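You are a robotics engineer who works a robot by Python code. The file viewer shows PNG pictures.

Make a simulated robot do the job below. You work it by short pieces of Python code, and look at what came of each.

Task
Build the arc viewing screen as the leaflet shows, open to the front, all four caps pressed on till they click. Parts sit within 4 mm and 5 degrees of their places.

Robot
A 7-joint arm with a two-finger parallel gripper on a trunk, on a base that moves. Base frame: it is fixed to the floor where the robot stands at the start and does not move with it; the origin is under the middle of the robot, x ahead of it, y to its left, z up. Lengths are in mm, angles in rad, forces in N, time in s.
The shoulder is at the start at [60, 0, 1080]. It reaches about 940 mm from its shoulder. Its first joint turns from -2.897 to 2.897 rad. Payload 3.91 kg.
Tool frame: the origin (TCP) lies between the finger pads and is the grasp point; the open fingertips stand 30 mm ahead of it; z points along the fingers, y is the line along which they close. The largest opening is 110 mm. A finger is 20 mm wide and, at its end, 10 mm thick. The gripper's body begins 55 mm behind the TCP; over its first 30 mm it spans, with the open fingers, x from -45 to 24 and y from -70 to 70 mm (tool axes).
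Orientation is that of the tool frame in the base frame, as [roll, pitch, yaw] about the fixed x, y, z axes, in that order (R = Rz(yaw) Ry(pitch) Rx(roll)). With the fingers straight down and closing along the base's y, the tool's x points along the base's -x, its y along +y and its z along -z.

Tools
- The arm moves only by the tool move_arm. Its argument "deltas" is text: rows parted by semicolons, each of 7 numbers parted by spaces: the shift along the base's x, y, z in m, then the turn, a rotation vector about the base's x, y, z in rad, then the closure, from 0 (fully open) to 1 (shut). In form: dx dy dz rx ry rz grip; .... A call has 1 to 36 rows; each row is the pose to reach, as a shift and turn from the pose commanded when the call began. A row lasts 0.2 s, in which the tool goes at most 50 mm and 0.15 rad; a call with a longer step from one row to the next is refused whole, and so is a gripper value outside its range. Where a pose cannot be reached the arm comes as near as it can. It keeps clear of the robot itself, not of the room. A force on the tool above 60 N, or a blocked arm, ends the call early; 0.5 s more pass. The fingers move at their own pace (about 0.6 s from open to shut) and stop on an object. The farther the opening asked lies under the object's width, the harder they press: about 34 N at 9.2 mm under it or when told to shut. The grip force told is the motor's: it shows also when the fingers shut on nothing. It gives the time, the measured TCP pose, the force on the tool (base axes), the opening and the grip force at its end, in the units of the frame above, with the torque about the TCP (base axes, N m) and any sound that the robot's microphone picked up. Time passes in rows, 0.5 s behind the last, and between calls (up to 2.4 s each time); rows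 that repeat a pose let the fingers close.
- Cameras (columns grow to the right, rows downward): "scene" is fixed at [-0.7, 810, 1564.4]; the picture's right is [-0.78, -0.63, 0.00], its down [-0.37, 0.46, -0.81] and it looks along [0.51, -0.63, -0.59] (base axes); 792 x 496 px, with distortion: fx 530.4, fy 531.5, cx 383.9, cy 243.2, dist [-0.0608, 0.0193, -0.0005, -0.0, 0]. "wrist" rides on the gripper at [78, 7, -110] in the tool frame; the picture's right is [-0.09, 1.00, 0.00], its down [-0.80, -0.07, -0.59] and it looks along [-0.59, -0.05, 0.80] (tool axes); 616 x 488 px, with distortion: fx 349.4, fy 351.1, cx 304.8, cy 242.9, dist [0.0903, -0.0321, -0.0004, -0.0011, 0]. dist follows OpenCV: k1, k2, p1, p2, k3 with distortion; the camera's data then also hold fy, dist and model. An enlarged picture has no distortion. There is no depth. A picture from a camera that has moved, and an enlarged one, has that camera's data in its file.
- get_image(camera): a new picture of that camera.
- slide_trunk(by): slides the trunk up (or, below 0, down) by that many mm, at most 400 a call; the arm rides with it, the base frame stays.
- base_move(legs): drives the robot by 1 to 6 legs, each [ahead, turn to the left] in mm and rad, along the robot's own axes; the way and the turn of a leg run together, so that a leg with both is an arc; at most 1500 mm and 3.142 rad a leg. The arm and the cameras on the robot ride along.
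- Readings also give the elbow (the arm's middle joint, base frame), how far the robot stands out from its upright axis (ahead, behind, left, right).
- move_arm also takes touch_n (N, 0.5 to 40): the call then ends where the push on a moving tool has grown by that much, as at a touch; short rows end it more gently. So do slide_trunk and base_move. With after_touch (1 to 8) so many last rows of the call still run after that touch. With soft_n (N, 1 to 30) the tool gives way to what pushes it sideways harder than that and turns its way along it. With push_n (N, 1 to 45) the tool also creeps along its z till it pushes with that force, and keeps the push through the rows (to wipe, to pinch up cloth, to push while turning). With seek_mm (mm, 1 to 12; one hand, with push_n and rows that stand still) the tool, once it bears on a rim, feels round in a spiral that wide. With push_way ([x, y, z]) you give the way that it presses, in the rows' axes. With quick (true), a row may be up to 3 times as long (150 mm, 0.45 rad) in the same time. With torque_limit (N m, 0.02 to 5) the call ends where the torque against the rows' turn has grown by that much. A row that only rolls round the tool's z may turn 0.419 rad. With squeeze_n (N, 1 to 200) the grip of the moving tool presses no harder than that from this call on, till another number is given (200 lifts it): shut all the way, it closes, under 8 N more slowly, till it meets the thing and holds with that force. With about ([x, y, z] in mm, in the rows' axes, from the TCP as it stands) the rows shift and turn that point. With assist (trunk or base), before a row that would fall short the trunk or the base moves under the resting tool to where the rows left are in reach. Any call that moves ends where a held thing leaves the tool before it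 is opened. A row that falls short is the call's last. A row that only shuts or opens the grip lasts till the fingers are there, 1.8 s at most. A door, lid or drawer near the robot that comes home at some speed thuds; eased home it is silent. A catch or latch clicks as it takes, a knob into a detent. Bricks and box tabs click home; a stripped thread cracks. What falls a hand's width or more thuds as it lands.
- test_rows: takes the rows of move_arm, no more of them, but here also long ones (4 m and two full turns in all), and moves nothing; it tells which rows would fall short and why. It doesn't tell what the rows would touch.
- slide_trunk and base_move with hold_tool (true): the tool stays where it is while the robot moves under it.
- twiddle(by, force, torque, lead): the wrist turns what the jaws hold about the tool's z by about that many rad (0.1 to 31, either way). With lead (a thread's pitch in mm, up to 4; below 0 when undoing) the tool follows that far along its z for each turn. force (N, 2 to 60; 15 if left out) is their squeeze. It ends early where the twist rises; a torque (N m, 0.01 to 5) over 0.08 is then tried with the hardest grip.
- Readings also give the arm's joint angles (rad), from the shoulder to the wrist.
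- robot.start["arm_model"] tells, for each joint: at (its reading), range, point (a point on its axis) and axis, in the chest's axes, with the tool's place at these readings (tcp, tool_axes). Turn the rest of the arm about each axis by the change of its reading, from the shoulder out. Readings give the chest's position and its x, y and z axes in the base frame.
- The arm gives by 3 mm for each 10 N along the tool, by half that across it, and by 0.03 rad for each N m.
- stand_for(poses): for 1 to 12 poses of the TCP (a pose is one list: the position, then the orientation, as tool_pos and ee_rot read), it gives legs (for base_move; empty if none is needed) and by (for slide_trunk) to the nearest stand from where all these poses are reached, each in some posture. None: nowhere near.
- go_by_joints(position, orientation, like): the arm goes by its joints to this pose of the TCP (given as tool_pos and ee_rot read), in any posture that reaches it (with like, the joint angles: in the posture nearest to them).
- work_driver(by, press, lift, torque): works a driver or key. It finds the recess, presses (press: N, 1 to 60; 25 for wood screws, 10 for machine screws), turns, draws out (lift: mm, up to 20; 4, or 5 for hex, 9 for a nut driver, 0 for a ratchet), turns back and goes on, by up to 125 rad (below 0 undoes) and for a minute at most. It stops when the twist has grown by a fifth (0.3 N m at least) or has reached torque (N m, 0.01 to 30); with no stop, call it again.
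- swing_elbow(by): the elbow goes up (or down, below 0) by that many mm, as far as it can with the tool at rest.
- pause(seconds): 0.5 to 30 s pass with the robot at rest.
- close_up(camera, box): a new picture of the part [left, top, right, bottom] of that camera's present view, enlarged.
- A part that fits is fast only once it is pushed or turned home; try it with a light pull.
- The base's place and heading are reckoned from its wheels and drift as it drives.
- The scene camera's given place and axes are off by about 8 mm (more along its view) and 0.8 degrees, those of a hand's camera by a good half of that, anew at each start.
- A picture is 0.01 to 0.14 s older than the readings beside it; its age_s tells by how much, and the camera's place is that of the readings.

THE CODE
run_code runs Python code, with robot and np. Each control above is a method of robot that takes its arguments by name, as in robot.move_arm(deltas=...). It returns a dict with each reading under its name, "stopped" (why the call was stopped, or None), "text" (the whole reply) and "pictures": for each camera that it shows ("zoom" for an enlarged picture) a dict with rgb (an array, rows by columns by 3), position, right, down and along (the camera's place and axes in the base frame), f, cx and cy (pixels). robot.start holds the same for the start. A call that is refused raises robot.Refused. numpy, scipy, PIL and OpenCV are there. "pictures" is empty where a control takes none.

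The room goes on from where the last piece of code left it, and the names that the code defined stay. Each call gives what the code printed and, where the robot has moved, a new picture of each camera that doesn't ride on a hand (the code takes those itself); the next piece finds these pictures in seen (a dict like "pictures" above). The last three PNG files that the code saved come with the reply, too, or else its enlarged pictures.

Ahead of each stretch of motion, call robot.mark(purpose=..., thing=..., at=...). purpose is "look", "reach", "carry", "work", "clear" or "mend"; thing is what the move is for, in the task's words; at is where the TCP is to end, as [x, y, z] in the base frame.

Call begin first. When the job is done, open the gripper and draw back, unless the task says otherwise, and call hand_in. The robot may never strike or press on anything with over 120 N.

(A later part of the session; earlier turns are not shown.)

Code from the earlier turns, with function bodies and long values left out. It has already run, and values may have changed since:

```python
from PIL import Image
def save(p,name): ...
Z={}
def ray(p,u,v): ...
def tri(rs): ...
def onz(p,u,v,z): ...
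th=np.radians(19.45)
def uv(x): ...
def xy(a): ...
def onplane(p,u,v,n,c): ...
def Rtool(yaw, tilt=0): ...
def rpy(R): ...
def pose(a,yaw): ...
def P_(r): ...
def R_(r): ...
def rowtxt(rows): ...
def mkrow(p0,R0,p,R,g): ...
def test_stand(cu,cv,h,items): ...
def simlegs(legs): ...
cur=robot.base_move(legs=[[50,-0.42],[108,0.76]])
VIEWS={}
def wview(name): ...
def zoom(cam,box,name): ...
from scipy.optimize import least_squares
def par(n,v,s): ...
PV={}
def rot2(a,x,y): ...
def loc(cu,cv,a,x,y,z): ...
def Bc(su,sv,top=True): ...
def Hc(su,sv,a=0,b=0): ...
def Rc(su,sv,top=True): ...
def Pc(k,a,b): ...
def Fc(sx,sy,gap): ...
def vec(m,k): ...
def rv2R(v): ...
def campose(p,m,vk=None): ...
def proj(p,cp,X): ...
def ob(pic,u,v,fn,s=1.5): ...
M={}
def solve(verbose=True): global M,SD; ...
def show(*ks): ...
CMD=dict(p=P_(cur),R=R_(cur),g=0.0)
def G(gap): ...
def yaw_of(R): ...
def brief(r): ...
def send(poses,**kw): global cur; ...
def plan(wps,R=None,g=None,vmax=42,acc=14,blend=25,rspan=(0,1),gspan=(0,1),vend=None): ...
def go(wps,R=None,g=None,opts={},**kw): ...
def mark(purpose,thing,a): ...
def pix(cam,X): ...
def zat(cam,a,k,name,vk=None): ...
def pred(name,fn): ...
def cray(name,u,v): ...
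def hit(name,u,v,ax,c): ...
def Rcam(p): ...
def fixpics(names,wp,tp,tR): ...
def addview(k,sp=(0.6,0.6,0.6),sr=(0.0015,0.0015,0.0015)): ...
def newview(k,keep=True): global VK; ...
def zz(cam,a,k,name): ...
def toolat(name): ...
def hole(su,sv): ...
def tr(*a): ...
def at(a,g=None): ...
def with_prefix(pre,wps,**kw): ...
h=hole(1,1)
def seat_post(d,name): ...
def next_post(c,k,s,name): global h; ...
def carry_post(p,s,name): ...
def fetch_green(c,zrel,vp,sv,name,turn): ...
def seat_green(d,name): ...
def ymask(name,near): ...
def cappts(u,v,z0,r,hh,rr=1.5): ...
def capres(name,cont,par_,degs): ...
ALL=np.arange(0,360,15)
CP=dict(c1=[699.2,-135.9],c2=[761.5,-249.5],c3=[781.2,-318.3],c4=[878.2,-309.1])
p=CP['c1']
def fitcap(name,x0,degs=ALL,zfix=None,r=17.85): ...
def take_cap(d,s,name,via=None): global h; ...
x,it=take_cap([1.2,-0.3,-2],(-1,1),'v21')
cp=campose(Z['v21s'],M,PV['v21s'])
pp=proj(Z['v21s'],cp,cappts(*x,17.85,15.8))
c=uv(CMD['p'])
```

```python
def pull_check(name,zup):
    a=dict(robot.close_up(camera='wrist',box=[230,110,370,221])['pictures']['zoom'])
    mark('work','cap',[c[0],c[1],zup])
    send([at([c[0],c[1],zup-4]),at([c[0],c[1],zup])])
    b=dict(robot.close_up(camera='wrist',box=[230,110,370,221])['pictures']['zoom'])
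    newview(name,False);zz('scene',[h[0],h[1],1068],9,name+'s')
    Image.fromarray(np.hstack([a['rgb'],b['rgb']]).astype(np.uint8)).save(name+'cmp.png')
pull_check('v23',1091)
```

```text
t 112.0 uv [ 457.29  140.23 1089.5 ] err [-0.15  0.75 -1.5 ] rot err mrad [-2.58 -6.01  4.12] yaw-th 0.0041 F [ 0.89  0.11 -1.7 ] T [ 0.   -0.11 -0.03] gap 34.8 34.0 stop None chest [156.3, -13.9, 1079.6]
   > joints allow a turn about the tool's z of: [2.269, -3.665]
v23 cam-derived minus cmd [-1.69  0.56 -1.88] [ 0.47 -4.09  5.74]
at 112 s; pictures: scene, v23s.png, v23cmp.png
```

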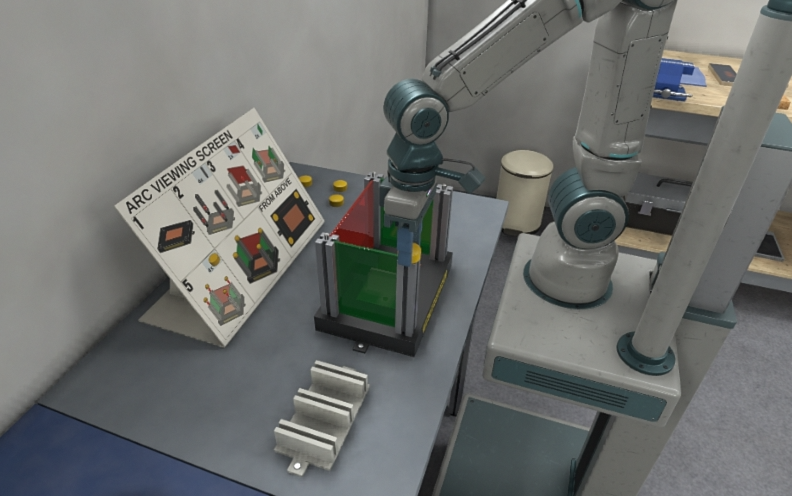

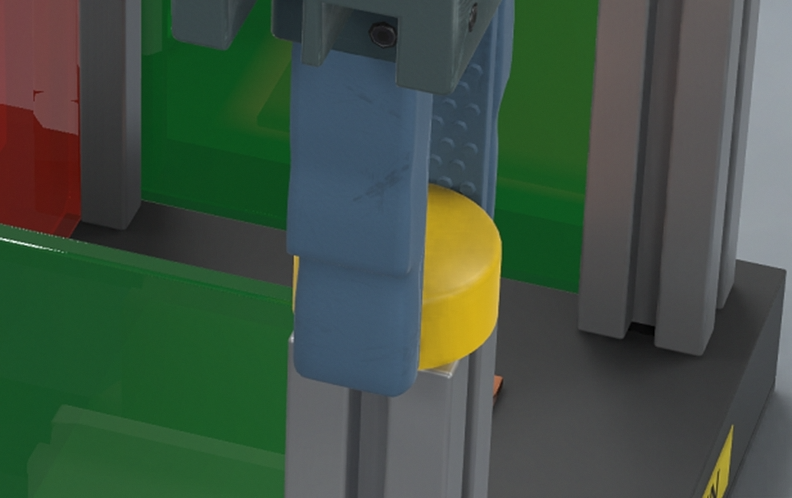

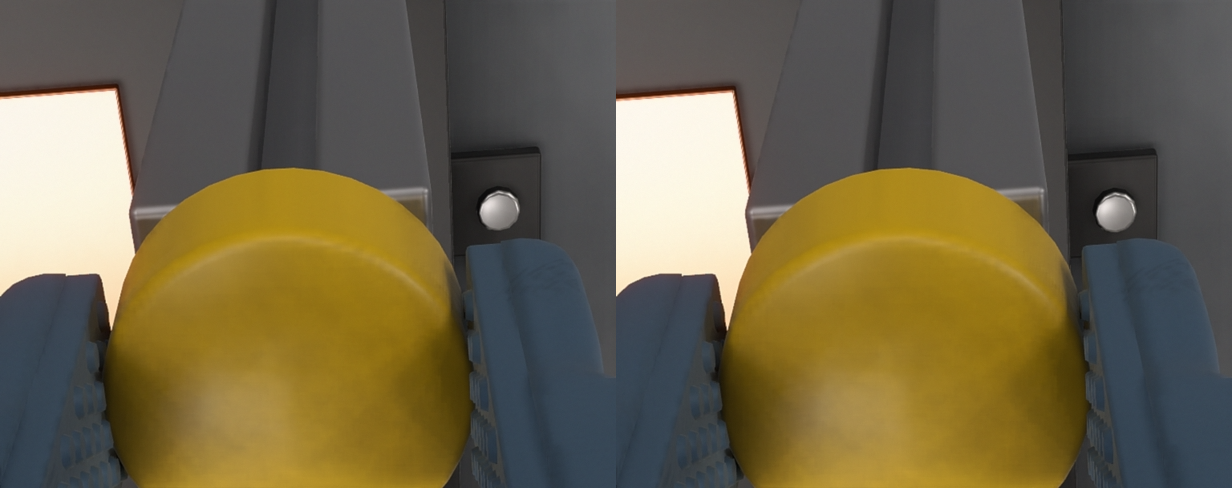

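```python
def to_cap(k,name,yaw,via,z0=892):
    p=CP[k]
    mark('clear','cap',[c[0],c[1],1089])
    send([at([c[0],c[1],ZREL],G(54))])
    mark('reach','cap',p+[z0])
    ps=plan([[c[0],c[1],1140]]+via+[p+[985],p+[z0]],R=Rtool(th+yaw),rspan=(0.12,0.6),blend=[28]+[45]*(len(via)+1),acc=12)
    t=robot.test_rows(deltas=rowtxt([mkrow(CMD['p'],CMD['R'],*q) for q in ps]))['text'];print(t)
    assert t.startswith('every row')
    send(ps)
    newview(name);zz('wrist',p+[868],4,name+'w');print(toolat(name+'w'))
    x,it=fitcap(name+'w',p+[859.5]);return x-toolat(name+'w')[0]
ZREL=1089
d=to_cap('c2','v24',-0.35,[[655,-115,1140]])
```

```text
t 112.8 uv [ 457.34  139.16 1088.6 ] err [-0.11 -0.33 -0.4 ] rot err mrad [-2.58 -6.01  4.12] yaw-th 0.0041 F [ 0.63 -0.33 -0.7 ] T [-0.01  0.03  0.02] gap 53.7 0.1 stop None chest [156.4, -13.9, 1079.9]
   > joints allow a turn about the tool's z of: [2.269, -3.665]
every row is in reach
t 117.3 uv [ 761.16 -249.49  891.  ] err [-0.34  0.01 -1.  ] rot err mrad [ 0.56 -0.2   4.94] yaw-th -0.3451 F [ 0.6  -0.11  0.7 ] T [0.   0.04 0.  ] gap 53.7 0.0 stop None chest [156.4, -14.0, 1079.8]
   > joints allow a turn about the tool's z of: [3.665, -3.665]
v24 cam-derived minus cmd [-0.24 -0.9  -0.96] [1.09 0.29 5.13]
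(array([ 761.21, -249.95,  891.02]), array([   0.81,    0.19, -344.97]))
v24w cap [ 762.47 -251.01  857.57] in tool [-1.55 -0.6  33.45] minus tcp [  1.26  -1.06 -33.45] res 0.03 2.07
at 117 s; pictures: scene, v24.png, v24w.png
```

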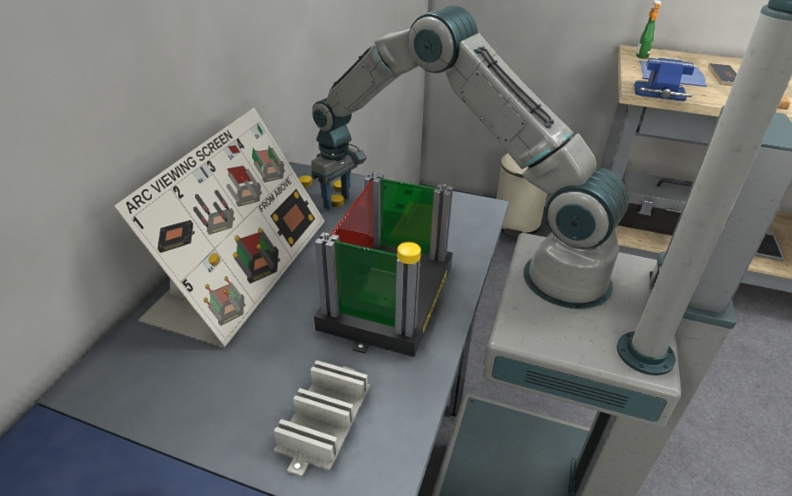

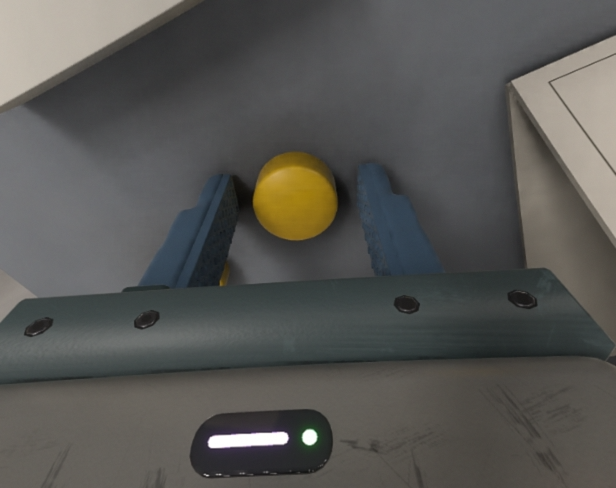

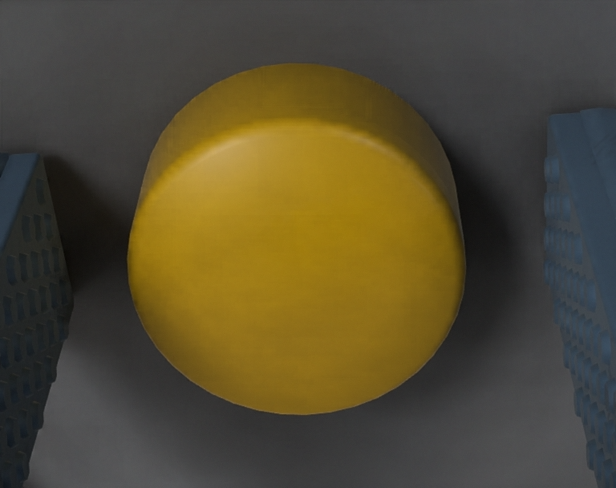

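```python
x,it=take_cap([1.0,-0.9,0],(-1,-1),'v25',via=[[762.5,-250.4,1040],[620,-175,1140]])
def scheck(name,x):
    cp=campose(Z[name],M,PV[name]);pp=proj(Z[name],cp,cappts(*x,17.85,15.8));print(pp.min(0),pp.max(0),[pred(name,[h[0]+a*14.68,h[1]+b*14.68,M['ptz']]) for a,b in [(-1,1),(1,1),(-1,-1)]])
scheck('v25s',x)
```

```text
t 118.3 uv [ 762.5 -250.5  892.6] err [ 0.  -0.1  0.6] rot err mrad [ 0.56 -0.2   4.94] yaw-th -0.3451 F [ 0.12 -0.26 -0.4 ] T [-0.   -0.01  0.  ] gap 35.1 34.0 stop None chest [156.5, -13.9, 1079.8]
   > joints allow a turn about the tool's z of: [3.665, -3.665]
t 121.9 uv [ 459.17  -80.28 1101.7 ] err [ 1.66  0.4  -1.3 ] rot err mrad [2.59 3.   1.12] yaw-th 0.0011 F [-0.16  0.16 -0.2 ] T [-0.03  0.02  0.01] gap 35.1 34.3 stop None chest [156.5, -13.9, 1079.8]
   > joints allow a turn about the tool's z of: [4.538, -3.142]
v25 cam-derived minus cmd [-0.12 -0.4  -0.24] [1.39 5.55 0.38]
(array([ 458.28,  -80.68, 1102.23]), array([1.99, 4.27, 0.75]))
v25w cap [ 458.44  -80.6  1069.87] in tool [-0.3   0.01 32.35] minus tcp [  0.16   0.08 -32.35] res 0.01 1.41
post front corners [184.6  123.64] [411.88 105.96] [457.52 -80.68 894.88]
[306.58 136.08] [482.65 283.47] [array([441.73, 350.85]), array([305.66, 326.22]), array([475.16, 283.88])]
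at 122 s; pictures: scene, v25.png, v25w.png, v25s.png
```

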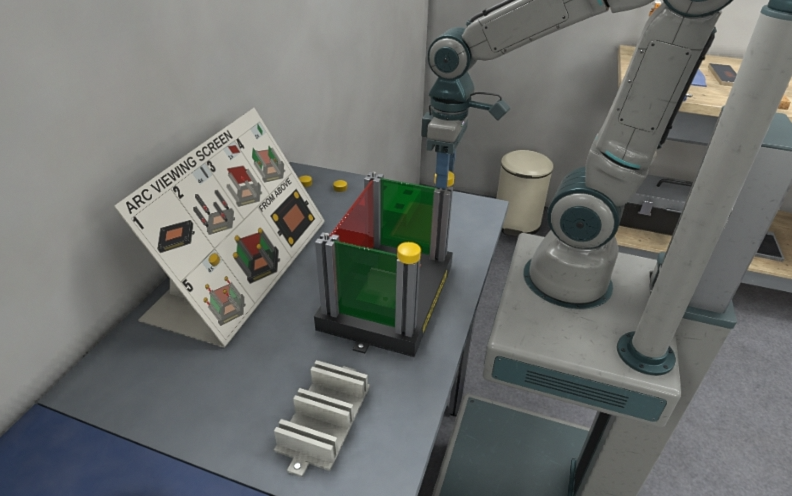

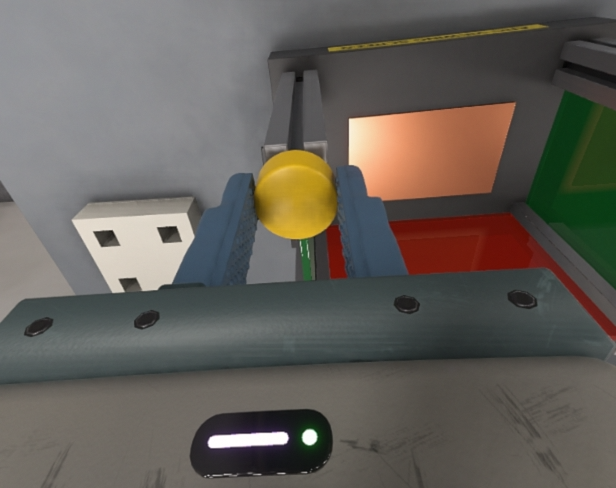

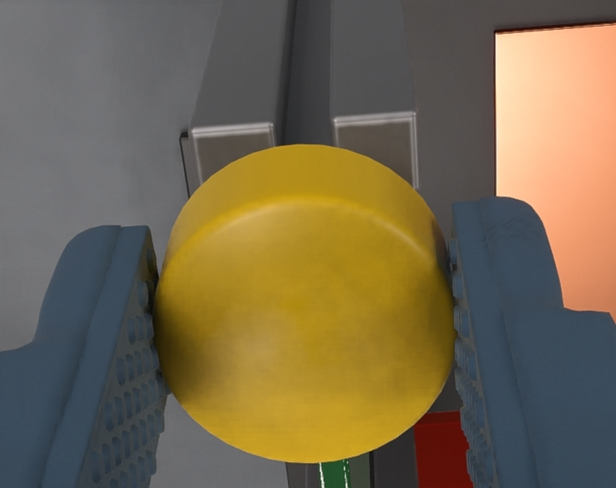

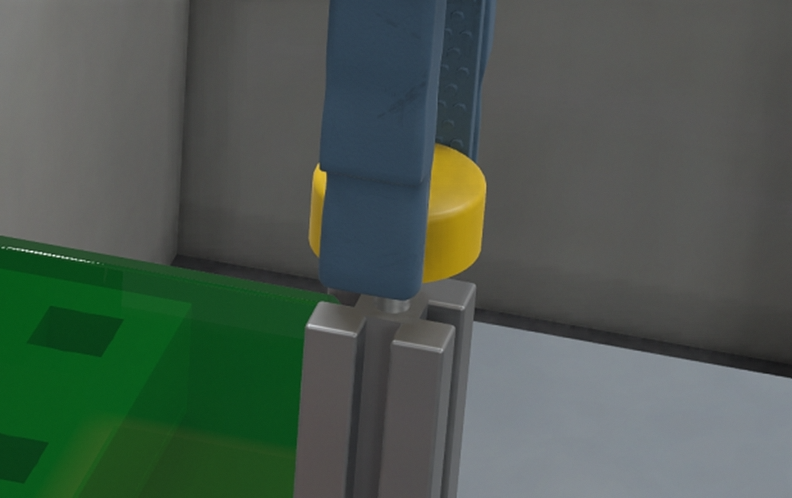

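```python
def press_cap(d,name):
    global c
    c=uv(CMD['p'])+[d[0],d[1],0]
    mark('work','cap',[c[0],c[1],1087])
    send([at([c[0],c[1],z_]) for z_ in (1100,1097,1094,1091,1088,1084.5,1081)],touch_n=35)
    ok='snap' in cur['text'] or 'click' in cur['text']
    newview(name,False)
    zz('wrist',[h[0]-5,h[1],1058],3.6,name+'w');fitcap(name+'w',[h[0],h[1],1056])
    return ok and not cur['stopped']
if press_cap([-0.4,0.35],'v26'): pull_check('v27',1090.5)
```

```text
t 123.7 uv [ 456.61  -80.33 1087.7 ] err [-0.51 -0.    6.7 ] rot err mrad [ 2.59 -2.    1.13] yaw-th 0.0011 F [-1.43 -0.13 20.4 ] T [-0.08  0.11 -0.01] gap 35.1 33.9 stop None chest [155.4, -14.5, 1080.5]
   > joints allow a turn about the tool's z of: [4.538, -3.142]
   > heard: snap
v26 cam-derived minus cmd [-0.79 -0.31  6.58] [-1.51 -0.89  1.99]
v26w cap [ 456.81  -80.48 1055.25] in tool [-0.3  -0.01 32.39] minus tcp [  0.35   0.01 -32.39] res 0.01 1.36
t 124.4 uv [ 458.09  -80.64 1088.8 ] err [ 0.98 -0.31 -1.7 ] rot err mrad [2.59 0.   1.13] yaw-th 0.0011 F [ 1.03  0.8  -2.1 ] T [-0.04 -0.04  0.02] gap 35.1 34.0 stop None chest [155.4, -14.4, 1079.8]
   > joints allow a turn about the tool's z of: [4.538, -3.142]
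v27 cam-derived minus cmd [-0.9  -0.68 -1.67] [1.56 0.75 1.47]
at 124 s; pictures: scene, v26w.png, v27s.png, v27cmp.png
```

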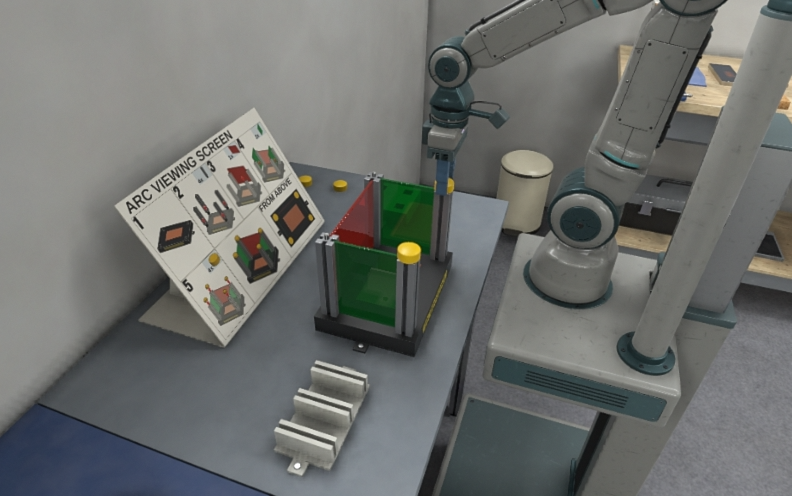

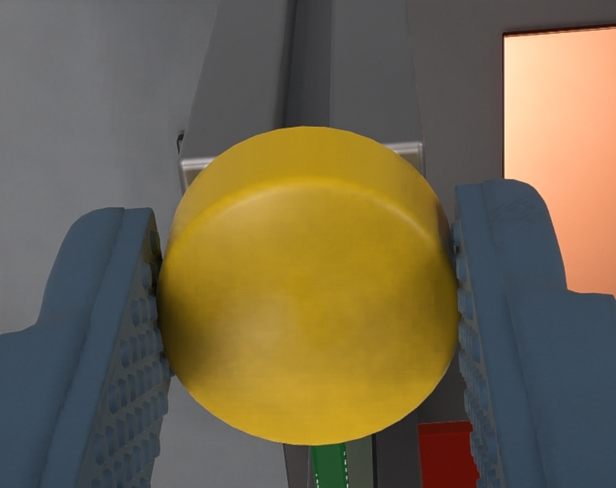

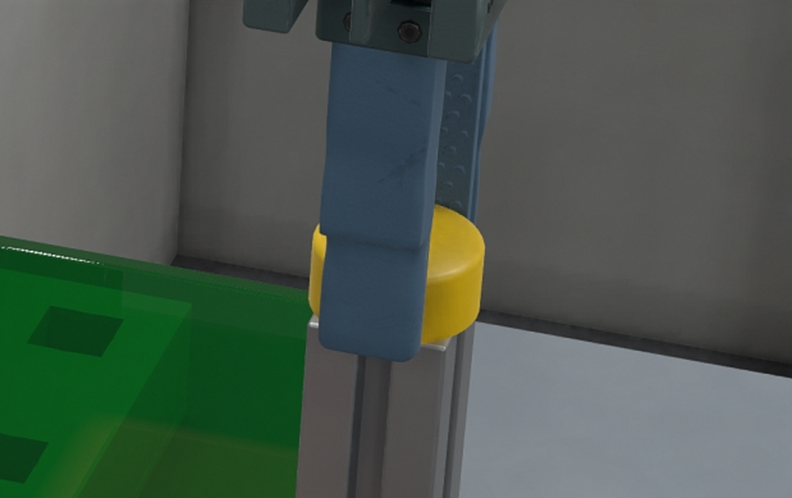

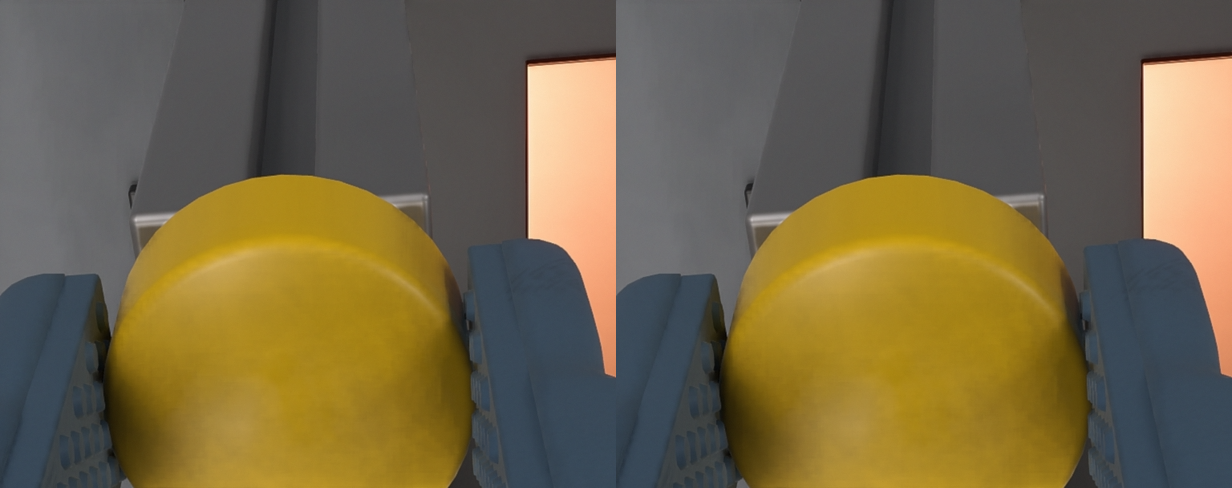

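```python
CP['c3']=[782.2,-319.2]
d=to_cap('c3','v28',-0.3,[[610,-190,1140]])
assert np.hypot(d[0],d[1])<3 and -35<d[2]<-31.5
q=uv(CMD['p'])+[d[0]*0.8,d[1]*0.8,0]
x,it=take_cap([d[0]*0.8,d[1]*0.8,0],(1,1),'v29',via=[[q[0],q[1],1020],[715,-175,1140]])
scheck('v29s',x)
```

```text
t 125.1 uv [ 456.8   -80.39 1088.1 ] err [-0.32 -0.07 -0.9 ] rot err mrad [2.59 0.   1.13] yaw-th 0.0011 F [-0.19  0.07 -0.1 ] T [ 0.01 -0.   -0.01] gap 54.1 0.0 stop None chest [155.3, -14.5, 1080.1]
   > joints allow a turn about the tool's z of: [4.538, -3.142]
every row is in reach
t 129.1 uv [ 781.69 -320.48  890.5 ] err [-0.51 -1.28 -1.5 ] rot err mrad [-2.18  1.72  2.13] yaw-th -0.2979 F [-0.6  -0.21 -0.6 ] T [-0.01 -0.04 -0.02] gap 54.1 0.0 stop None chest [155.6, -14.6, 1080.0]
   > joints allow a turn about the tool's z of: [3.665, -3.316]
v28 cam-derived minus cmd [-1.07 -1.35 -2.04] [-4.11  3.64  5.13]
(array([ 781.41, -320.52,  890.23]), array([  -3.52,    2.19, -296.37]))
v28w cap [ 781.85 -320.25  857.56] in tool [-0.39  0.51 32.67] minus tcp [  0.43   0.27 -32.67] res 0.04 2.48
t 130.4 uv [ 781.86 -320.33  890.6 ] err [-0.69 -1.34 -1.4 ] rot err mrad [-2.18  1.72  2.13] yaw-th -0.2979 F [-0.82  0.08  0.6 ] T [-0.03 -0.04  0.01] gap 34.7 34.0 stop None chest [155.5, -14.5, 1080.1]
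   > joints allow a turn about the tool's z of: [3.665, -3.316]
t 134.7 uv [ 598.87  139.34 1101.6 ] err [ 1.42 -0.19 -1.4 ] rot err mrad [-0.59  0.   -1.87] yaw-th -0.0019 F [ 0.71  0.81 -0.4 ] T [ 0.01 -0.03  0.01] gap 34.7 33.9 stop None chest [155.3, -14.3, 1080.1]
   > joints allow a turn about the tool's z of: [2.618, -4.538]
v29 cam-derived minus cmd [-0.91 -0.42 -1.78] [-0.35  2.32  0.69]
(array([ 597.71,  139.22, 1101.41]), array([-0.47,  1.16, -0.59]))
v29w cap [ 597.47  139.11 1069.62] in tool [ 0.2  -0.1  31.79] minus tcp [ -0.24  -0.11 -31.79] res 0.01 1.65
post front corners [187.51 118.07] [415.48 100.29] [597.46 139.53 894.88]
[292.91 113.55] [497.58 294.98] [array([443.13, 368.7 ]), array([294.39, 335.76]), array([509.07, 279.09])]
at 135 s; pictures: scene, v29.png, v29w.png, v29s.png
```

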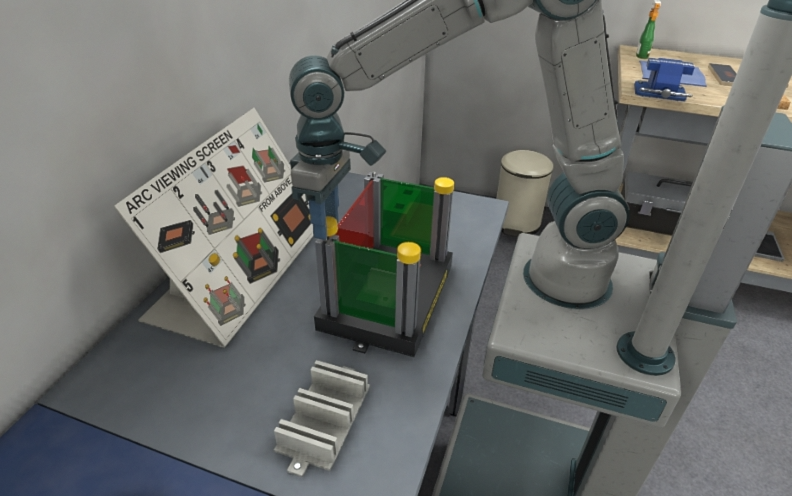

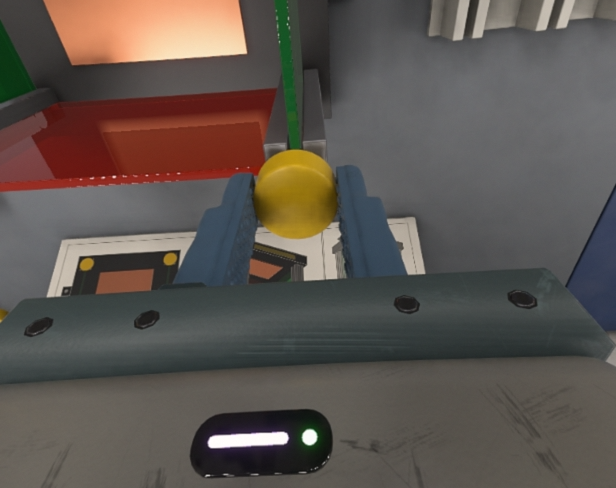

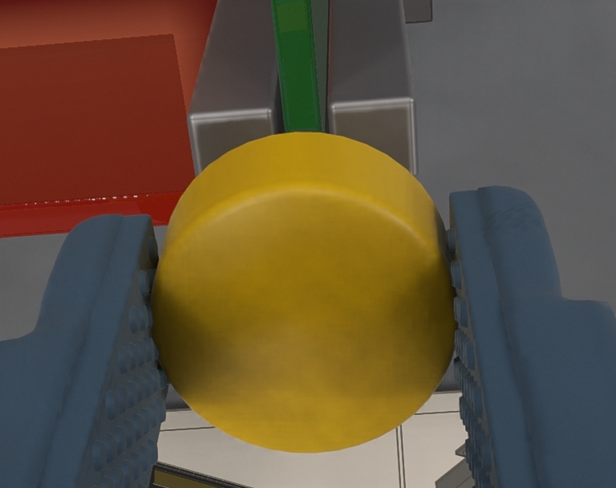

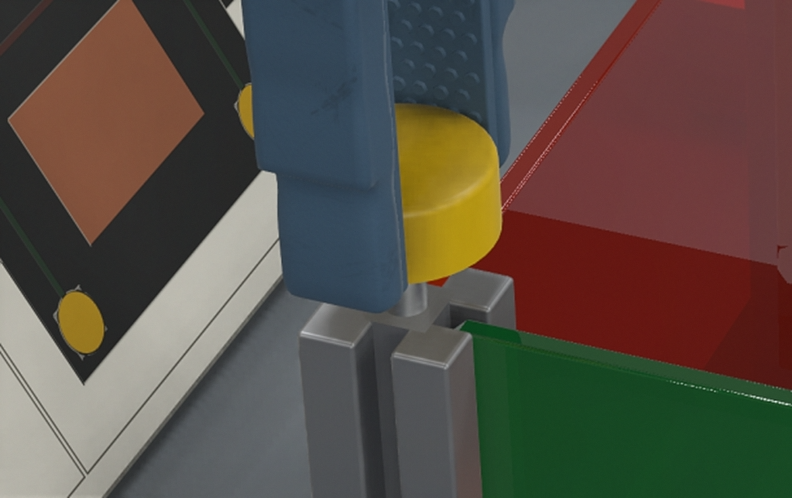

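```python
if press_cap([-0.45,0.35],'v30'): pull_check('v31',1090.5)
```

```text
t 136.5 uv [ 597.43  140.06 1088.5 ] err [0.42 0.18 7.5 ] rot err mrad [-1.59 -7.    0.12] yaw-th 0.0001 F [ 1.45 -0.09 17.6 ] T [-0.07  0.04  0.  ] gap 34.7 33.9 stop None chest [154.9, -14.9, 1080.3]
   > joints allow a turn about the tool's z of: [2.618, -4.538]
   > heard: snap
v30 cam-derived minus cmd [-0.97 -0.53  5.67] [-0.95 -3.39 -0.5 ]
v30w cap [ 596.76  139.55 1055.65] in tool [ 0.14 -0.11 31.93] minus tcp [  0.02  -0.15 -31.93] res 0.0 1.92
t 137.4 uv [ 597.33  139.46 1088.6 ] err [ 0.32 -0.42 -1.9 ] rot err mrad [ 0.59 -5.    0.13] yaw-th 0.0001 F [ 1.59  0.6  -2.2 ] T [-0.05 -0.08  0.02] gap 34.7 34.3 stop None chest [155.5, -14.3, 1079.9]
   > joints allow a turn about the tool's z of: [2.618, -4.538]
v31 cam-derived minus cmd [-0.02 -0.45 -1.37] [-0.53 -1.65  0.98]
at 137 s; pictures: scene, v30w.png, v31s.png, v31cmp.png
```

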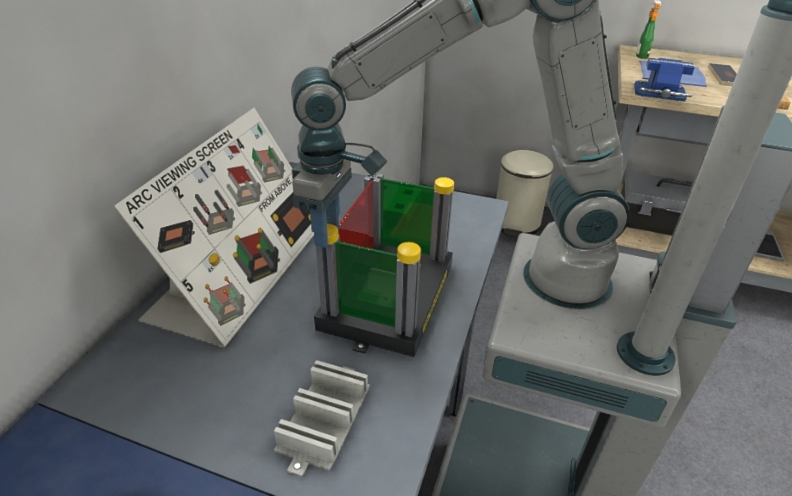

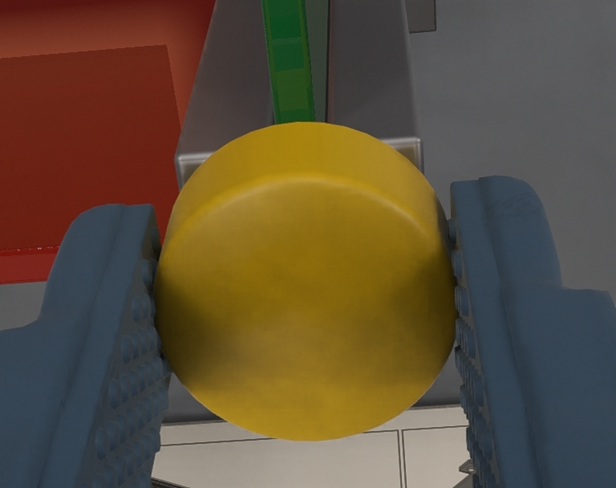

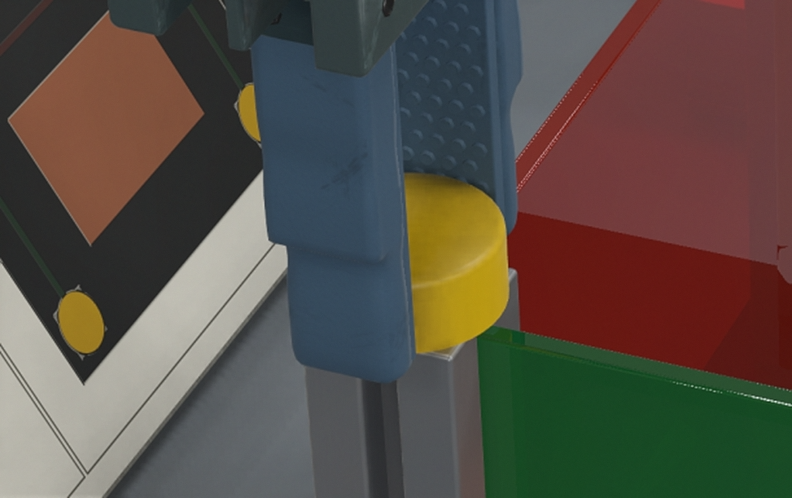

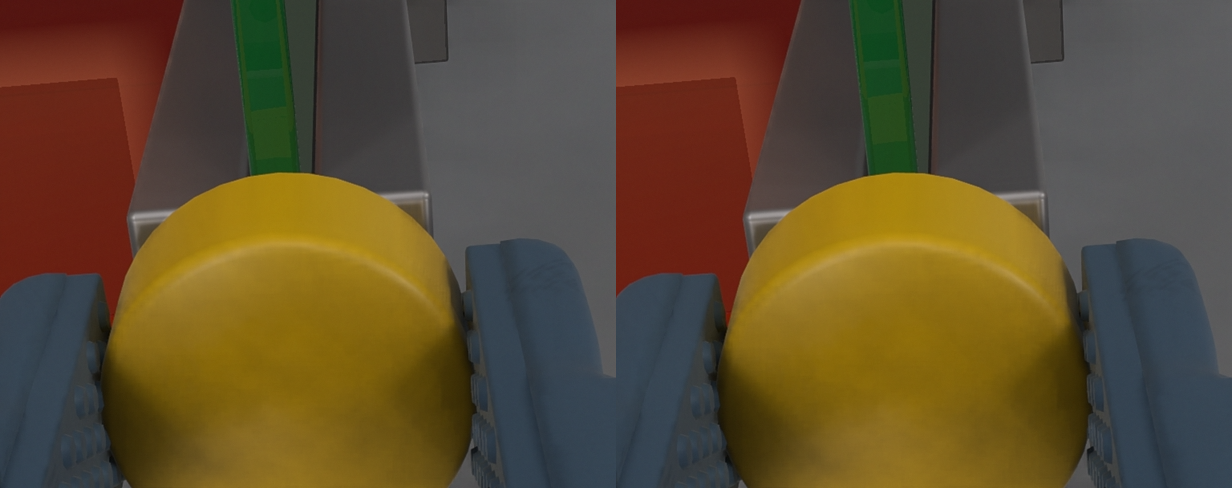

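```python
p=[878.6,-309.6]
mark('clear','cap',[c[0],c[1],1089])
send([at([c[0],c[1],1088.5],G(54))])
mark('reach','cap',p+[892])
ps=plan([[c[0],c[1],1140],[715,-225,1140],[866,-305,955],p+[892.5]],R=Rtool(th-0.33),rspan=(0.12,0.6),blend=[28,45,35],acc=12)
t=robot.test_rows(deltas=rowtxt([mkrow(CMD['p'],CMD['R'],*q) for q in ps]))['text'];print(t)
assert t.startswith('every row')
send(ps);print(cur['joint angles'])
newview('v32');zz('wrist',p+[868],4,'v32w');print(toolat('v32w'))
x,it=fitcap('v32w',p+[859.5]);d=x-toolat('v32w')[0]
```

```text
t 138.1 uv [ 596.62  140.45 1088.1 ] err [-0.39  0.57 -0.4 ] rot err mrad [-1.59 -5.    0.12] yaw-th 0.0001 F [-0.63  0.33 -0.1 ] T [-0.01 -0.02  0.  ] gap 53.3 0.1 stop None chest [155.3, -14.4, 1080.1]
   > joints allow a turn about the tool's z of: [2.618, -4.538]
every row is in reach
t 142.7 uv [ 879.17 -309.62  889.9 ] err [ 0.57 -0.02 -2.6 ] rot err mrad [-0.56  0.19  2.13] yaw-th -0.3279 F [ 0.5  -0.39 -1.2 ] T [ 0.01 -0.01 -0.02] gap 53.3 0.1 stop None chest [155.5, -14.5, 1080.0]
   > joints allow a turn about the tool's z of: [3.142, -3.142]
[0.307, 1.257, -0.093, 0.613, 0.093, 1.274, -0.045]
v32 cam-derived minus cmd [-0.09 -1.15 -2.63] [ 1.83 -0.42  2.11]
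(array([ 878.84, -310.18,  889.89]), array([   0.65,   -0.01, -327.88]))
v32w cap [ 879.   -310.73  857.49] in tool [-0.33 -0.49 32.39] minus tcp [  0.16  -0.55 -32.4 ] res 0.03 1.67
at 143 s; pictures: scene, v32.png, v32w.png
```

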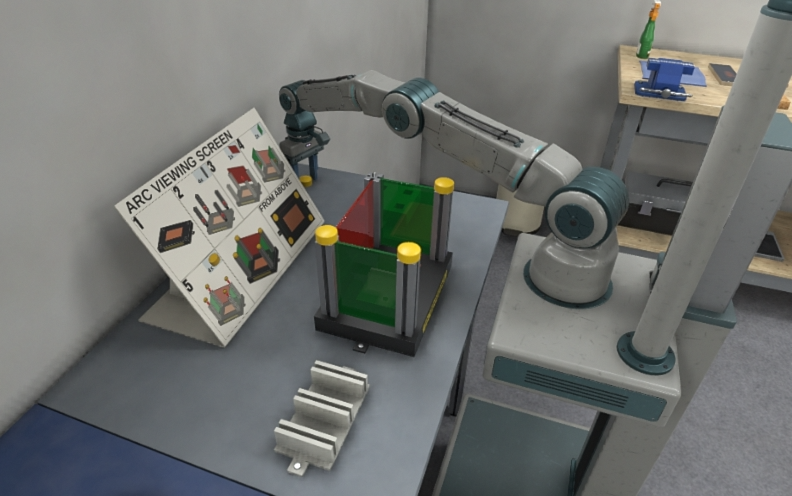

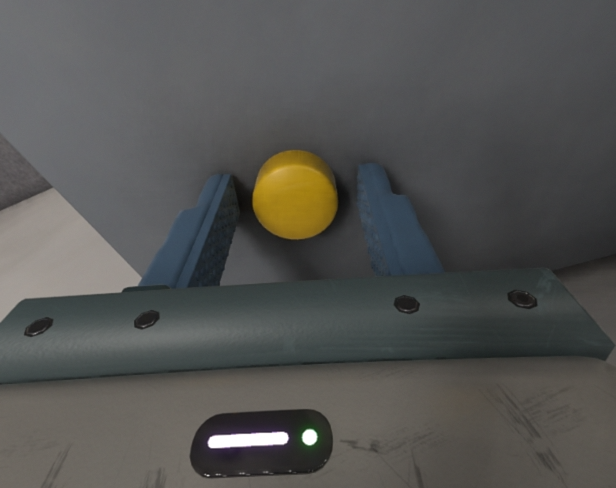

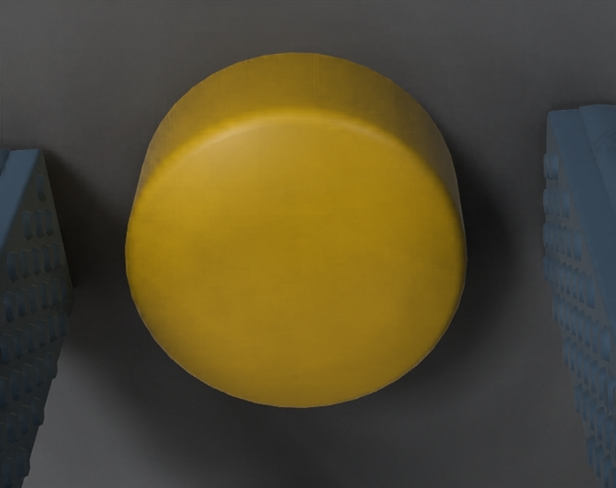

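```python
x,it=take_cap([0.1,-0.4,0],(1,-1),'v33',via=[[870,-308,955],[710,-220,1140]])
scheck('v33s',x)
```

```text
t 144.1 uv [ 879.12 -310.66  891.4 ] err [ 0.42 -0.66 -1.1 ] rot err mrad [-0.56  0.19  2.13] yaw-th -0.3279 F [0.52 0.88 0.3 ] T [ 0.01 -0.01  0.  ] gap 34.4 34.3 stop None chest [155.5, -14.5, 1080.0]
   > joints allow a turn about the tool's z of: [3.142, -3.142]
t 147.8 uv [ 596.85  -81.71 1102.6 ] err [-0.68 -1.07 -0.4 ] rot err mrad [ 3.59 -1.   -1.87] yaw-th -0.0019 F [-0.37  0.77 -0.6 ] T [-0.01 -0.03 -0.01] gap 34.4 34.2 stop None chest [155.5, -14.4, 1080.1]
   > joints allow a turn about the tool's z of: [2.967, -2.967]
v33 cam-derived minus cmd [-1.22 -1.41  0.21] [ 2.6  -0.29 -2.14]
(array([ 596.58,  -81.88, 1102.9 ]), array([ 3.1 , -0.65, -2.01]))
v33w cap [ 596.96  -81.8  1070.41] in tool [-0.36 -0.02 32.49] minus tcp [  0.38   0.08 -32.49] res 0.0 2.05
post front corners [188.45 129.06] [413.95 110.9 ] [597.53 -80.63 894.88]
[314.29 136.81] [481.44 278.4 ] [array([434.85, 348.71]), array([307.07, 325.57]), array([481.13, 285.83])]
at 148 s; pictures: scene, v33.png, v33w.png, v33s.png
```

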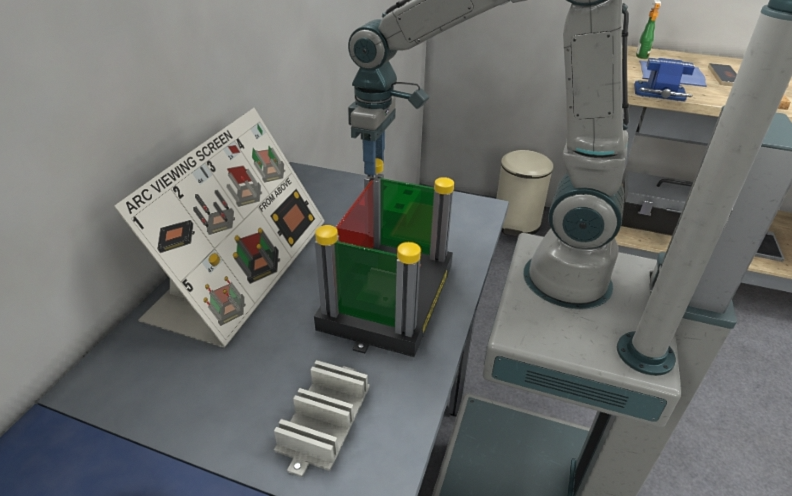

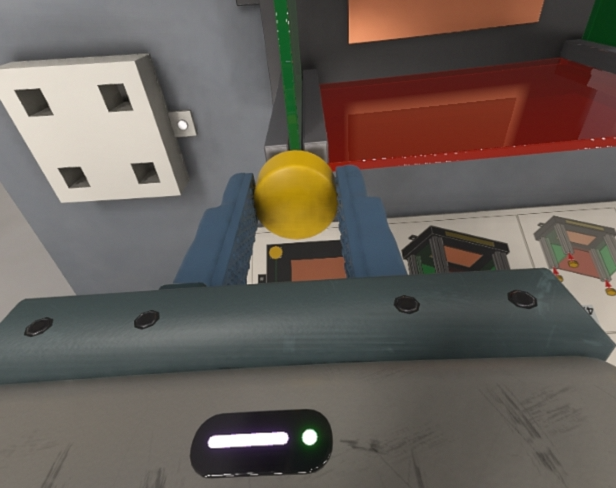

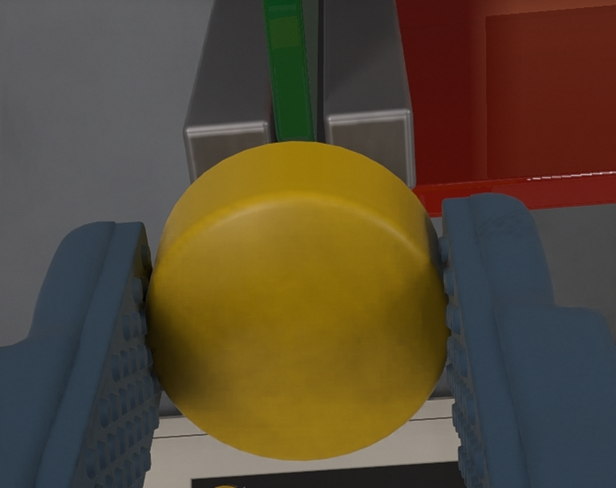

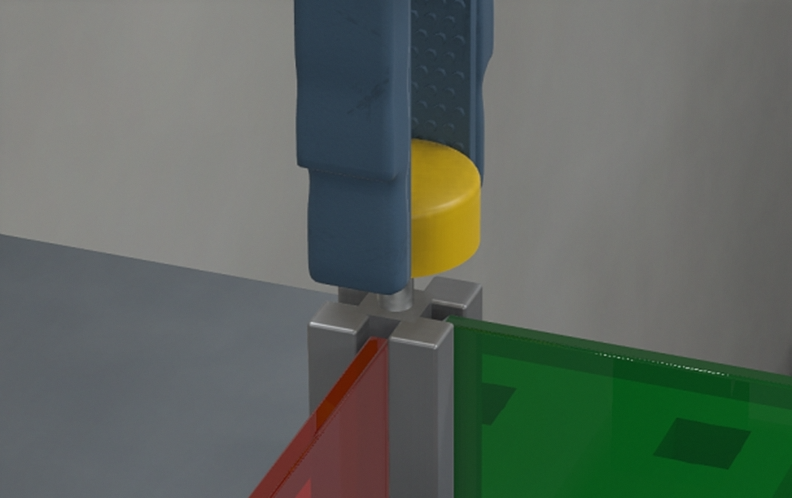

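```python
if press_cap([0.2,0.6],'v34'): pull_check('v35',1090.5)
```

```text
t 149.4 uv [ 596.73  -79.96 1086.7 ] err [-1.    0.07  5.7 ] rot err mrad [ 2.59 -2.   -2.87] yaw-th -0.0029 F [-0.44  0.26 16.1 ] T [-0.11  0.16  0.01] gap 34.4 34.0 stop None chest [155.5, -14.8, 1080.9]
   > joints allow a turn about the tool's z of: [3.142, -2.967]
   > heard: snap
v34 cam-derived minus cmd [-0.76 -0.21  5.15] [ 0.72 -1.92 -1.41]
v34w cap [ 597.24  -80.08 1054.03] in tool [-0.33 -0.03 32.39] minus tcp [  0.4    0.02 -32.39] res 0.0 1.71
t 150.2 uv [ 597.76  -80.65 1089.1 ] err [ 0.03 -0.62 -1.4 ] rot err mrad [ 3.59 -1.01 -2.87] yaw-th -0.0029 F [-0.83 -0.55 -2.1 ] T [-0.05 -0.07  0.01] gap 34.4 34.2 stop None chest [156.5, -13.6, 1080.6]
   > joints allow a turn about the tool's z of: [2.967, -2.967]
v35 cam-derived minus cmd [-0.61 -1.17 -1.19] [ 3.14 -0.33 -2.06]
at 150 s; pictures: scene, v34w.png, v35s.png, v35cmp.png
```

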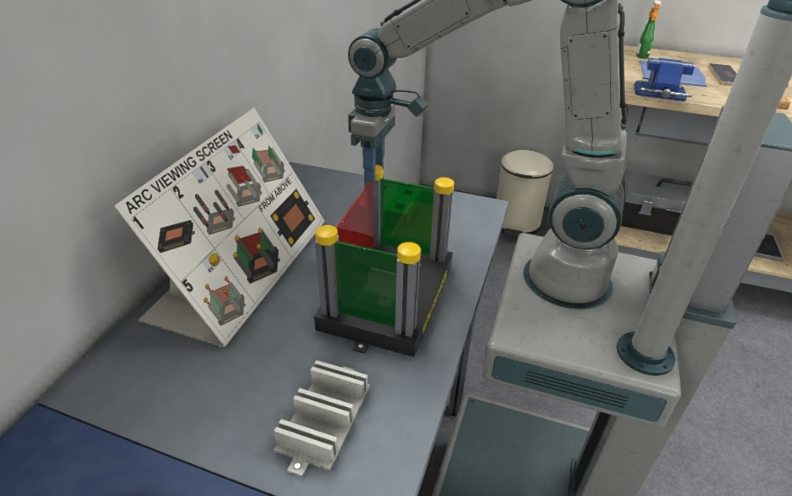

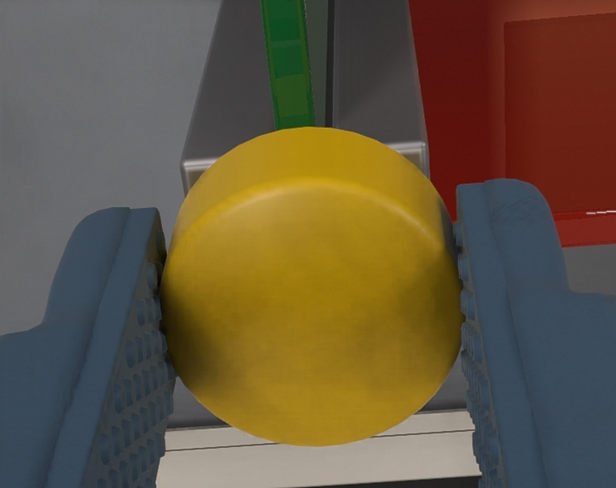

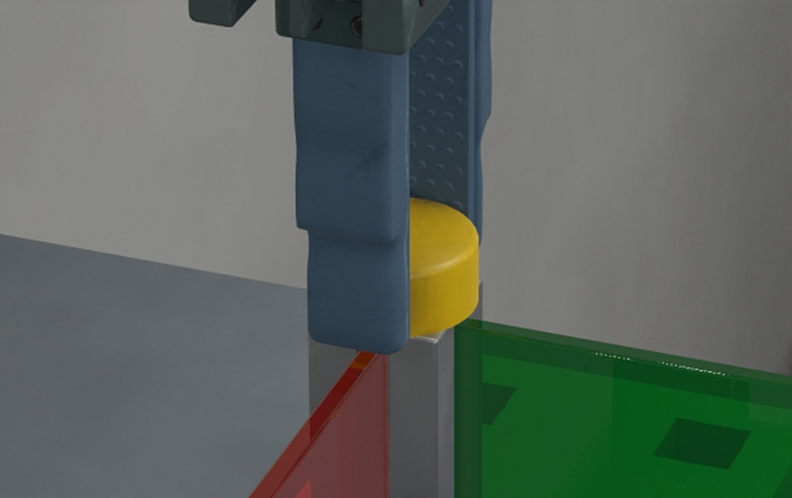

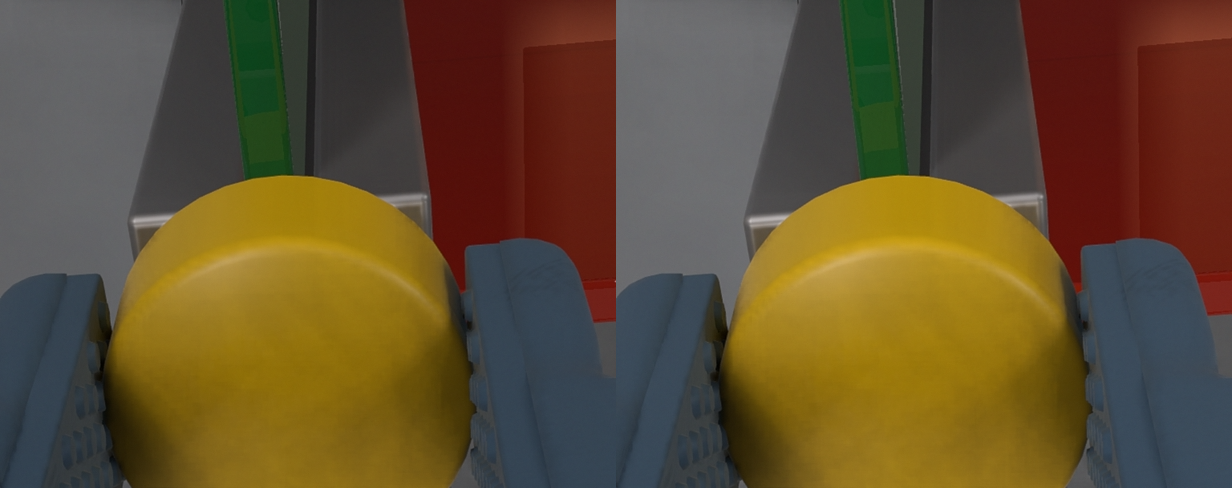

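```python
mark('clear','cap',[480,-60,1280])
send([at([c[0],c[1],1088.5],G(54))])
go([[c[0],c[1],1170],[480,-60,1280]],g=0.0,gspan=(0.15,0.7),blend=40)
newview('v36')
zz('scene',[528,30,975],2.6,'final_s')
for s in [(-1,1),(-1,-1),(1,1),(1,-1)]:
    h=hole(*s);n='f%d%d'%s;zz('scene',[h[0],h[1],1062],9,n);print(h);fitcap(n,[h[0],h[1],1054.8],zfix=1054.8)
ims=[np.asarray(Z['f%d%d'%s]['rgb']).astype(np.uint8)[80:420,200:600] for s in [(1,-1),(-1,-1),(1,1),(-1,1)]]
Image.fromarray(np.vstack([np.hstack(ims[:2]),np.hstack(ims[2:])])).save('fcaps.png')
save(Z['final_s'],'fin_a.png');save(VIEWS['v36'],'fin_b.png')
```

```text
t 150.8 uv [ 597.45  -80.32 1087.8 ] err [-0.28 -0.29 -0.7 ] rot err mrad [ 2.59 -1.   -1.87] yaw-th -0.0019 F [-0.16 -0.16  0.2 ] T [ 0.    0.01 -0.03] gap 53.6 0.0 stop None chest [156.5, -13.6, 1080.9]
   > joints allow a turn about the tool's z of: [2.967, -2.967]
t 153.0 uv [ 480.09  -60.09 1279.9 ] err [ 0.09 -0.09 -0.1 ] rot err mrad [ 2.59 -1.   -2.87] yaw-th -0.0029 F [ 1.02  0.17 -0.2 ] T [0.03 0.01 0.02] gap 109.9 0.0 stop None chest [156.4, -13.6, 1080.8]
   > joints allow a turn about the tool's z of: [4.014, -4.189]
v36 cam-derived minus cmd [-0.16 -1.07 -1.64] [ 3.27 -2.25 -2.77]
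[457.44 139.49 894.88]
f-11 cap [ 456.84  139.37 1054.8 ] in tool [ 24.05 199.23 224.87] minus tcp [ -23.12  199.96 -224.33] res -0.83 0.45
[457.52 -80.68 894.88]
f-1-1 cap [ 457.06  -80.41 1054.8 ] in tool [ 23.21 -20.55 224.23] minus tcp [ -22.9   -19.83 -224.33] res -0.78 0.36
[597.46 139.53 894.88]
f11 cap [ 597.14  139.37 1054.8 ] in tool [-116.25  199.62  225.1 ] minus tcp [ 117.18  199.95 -224.33] res -0.62 0.46
[597.53 -80.63 894.88]
f1-1 cap [ 597.52  -80.67 1054.8 ] in tool [-117.25  -20.42  224.46] minus tcp [ 117.56  -20.09 -224.33] res -0.19 0.34
at 153 s; pictures: scene, fcaps.png, fin_a.png, fin_b.png
```

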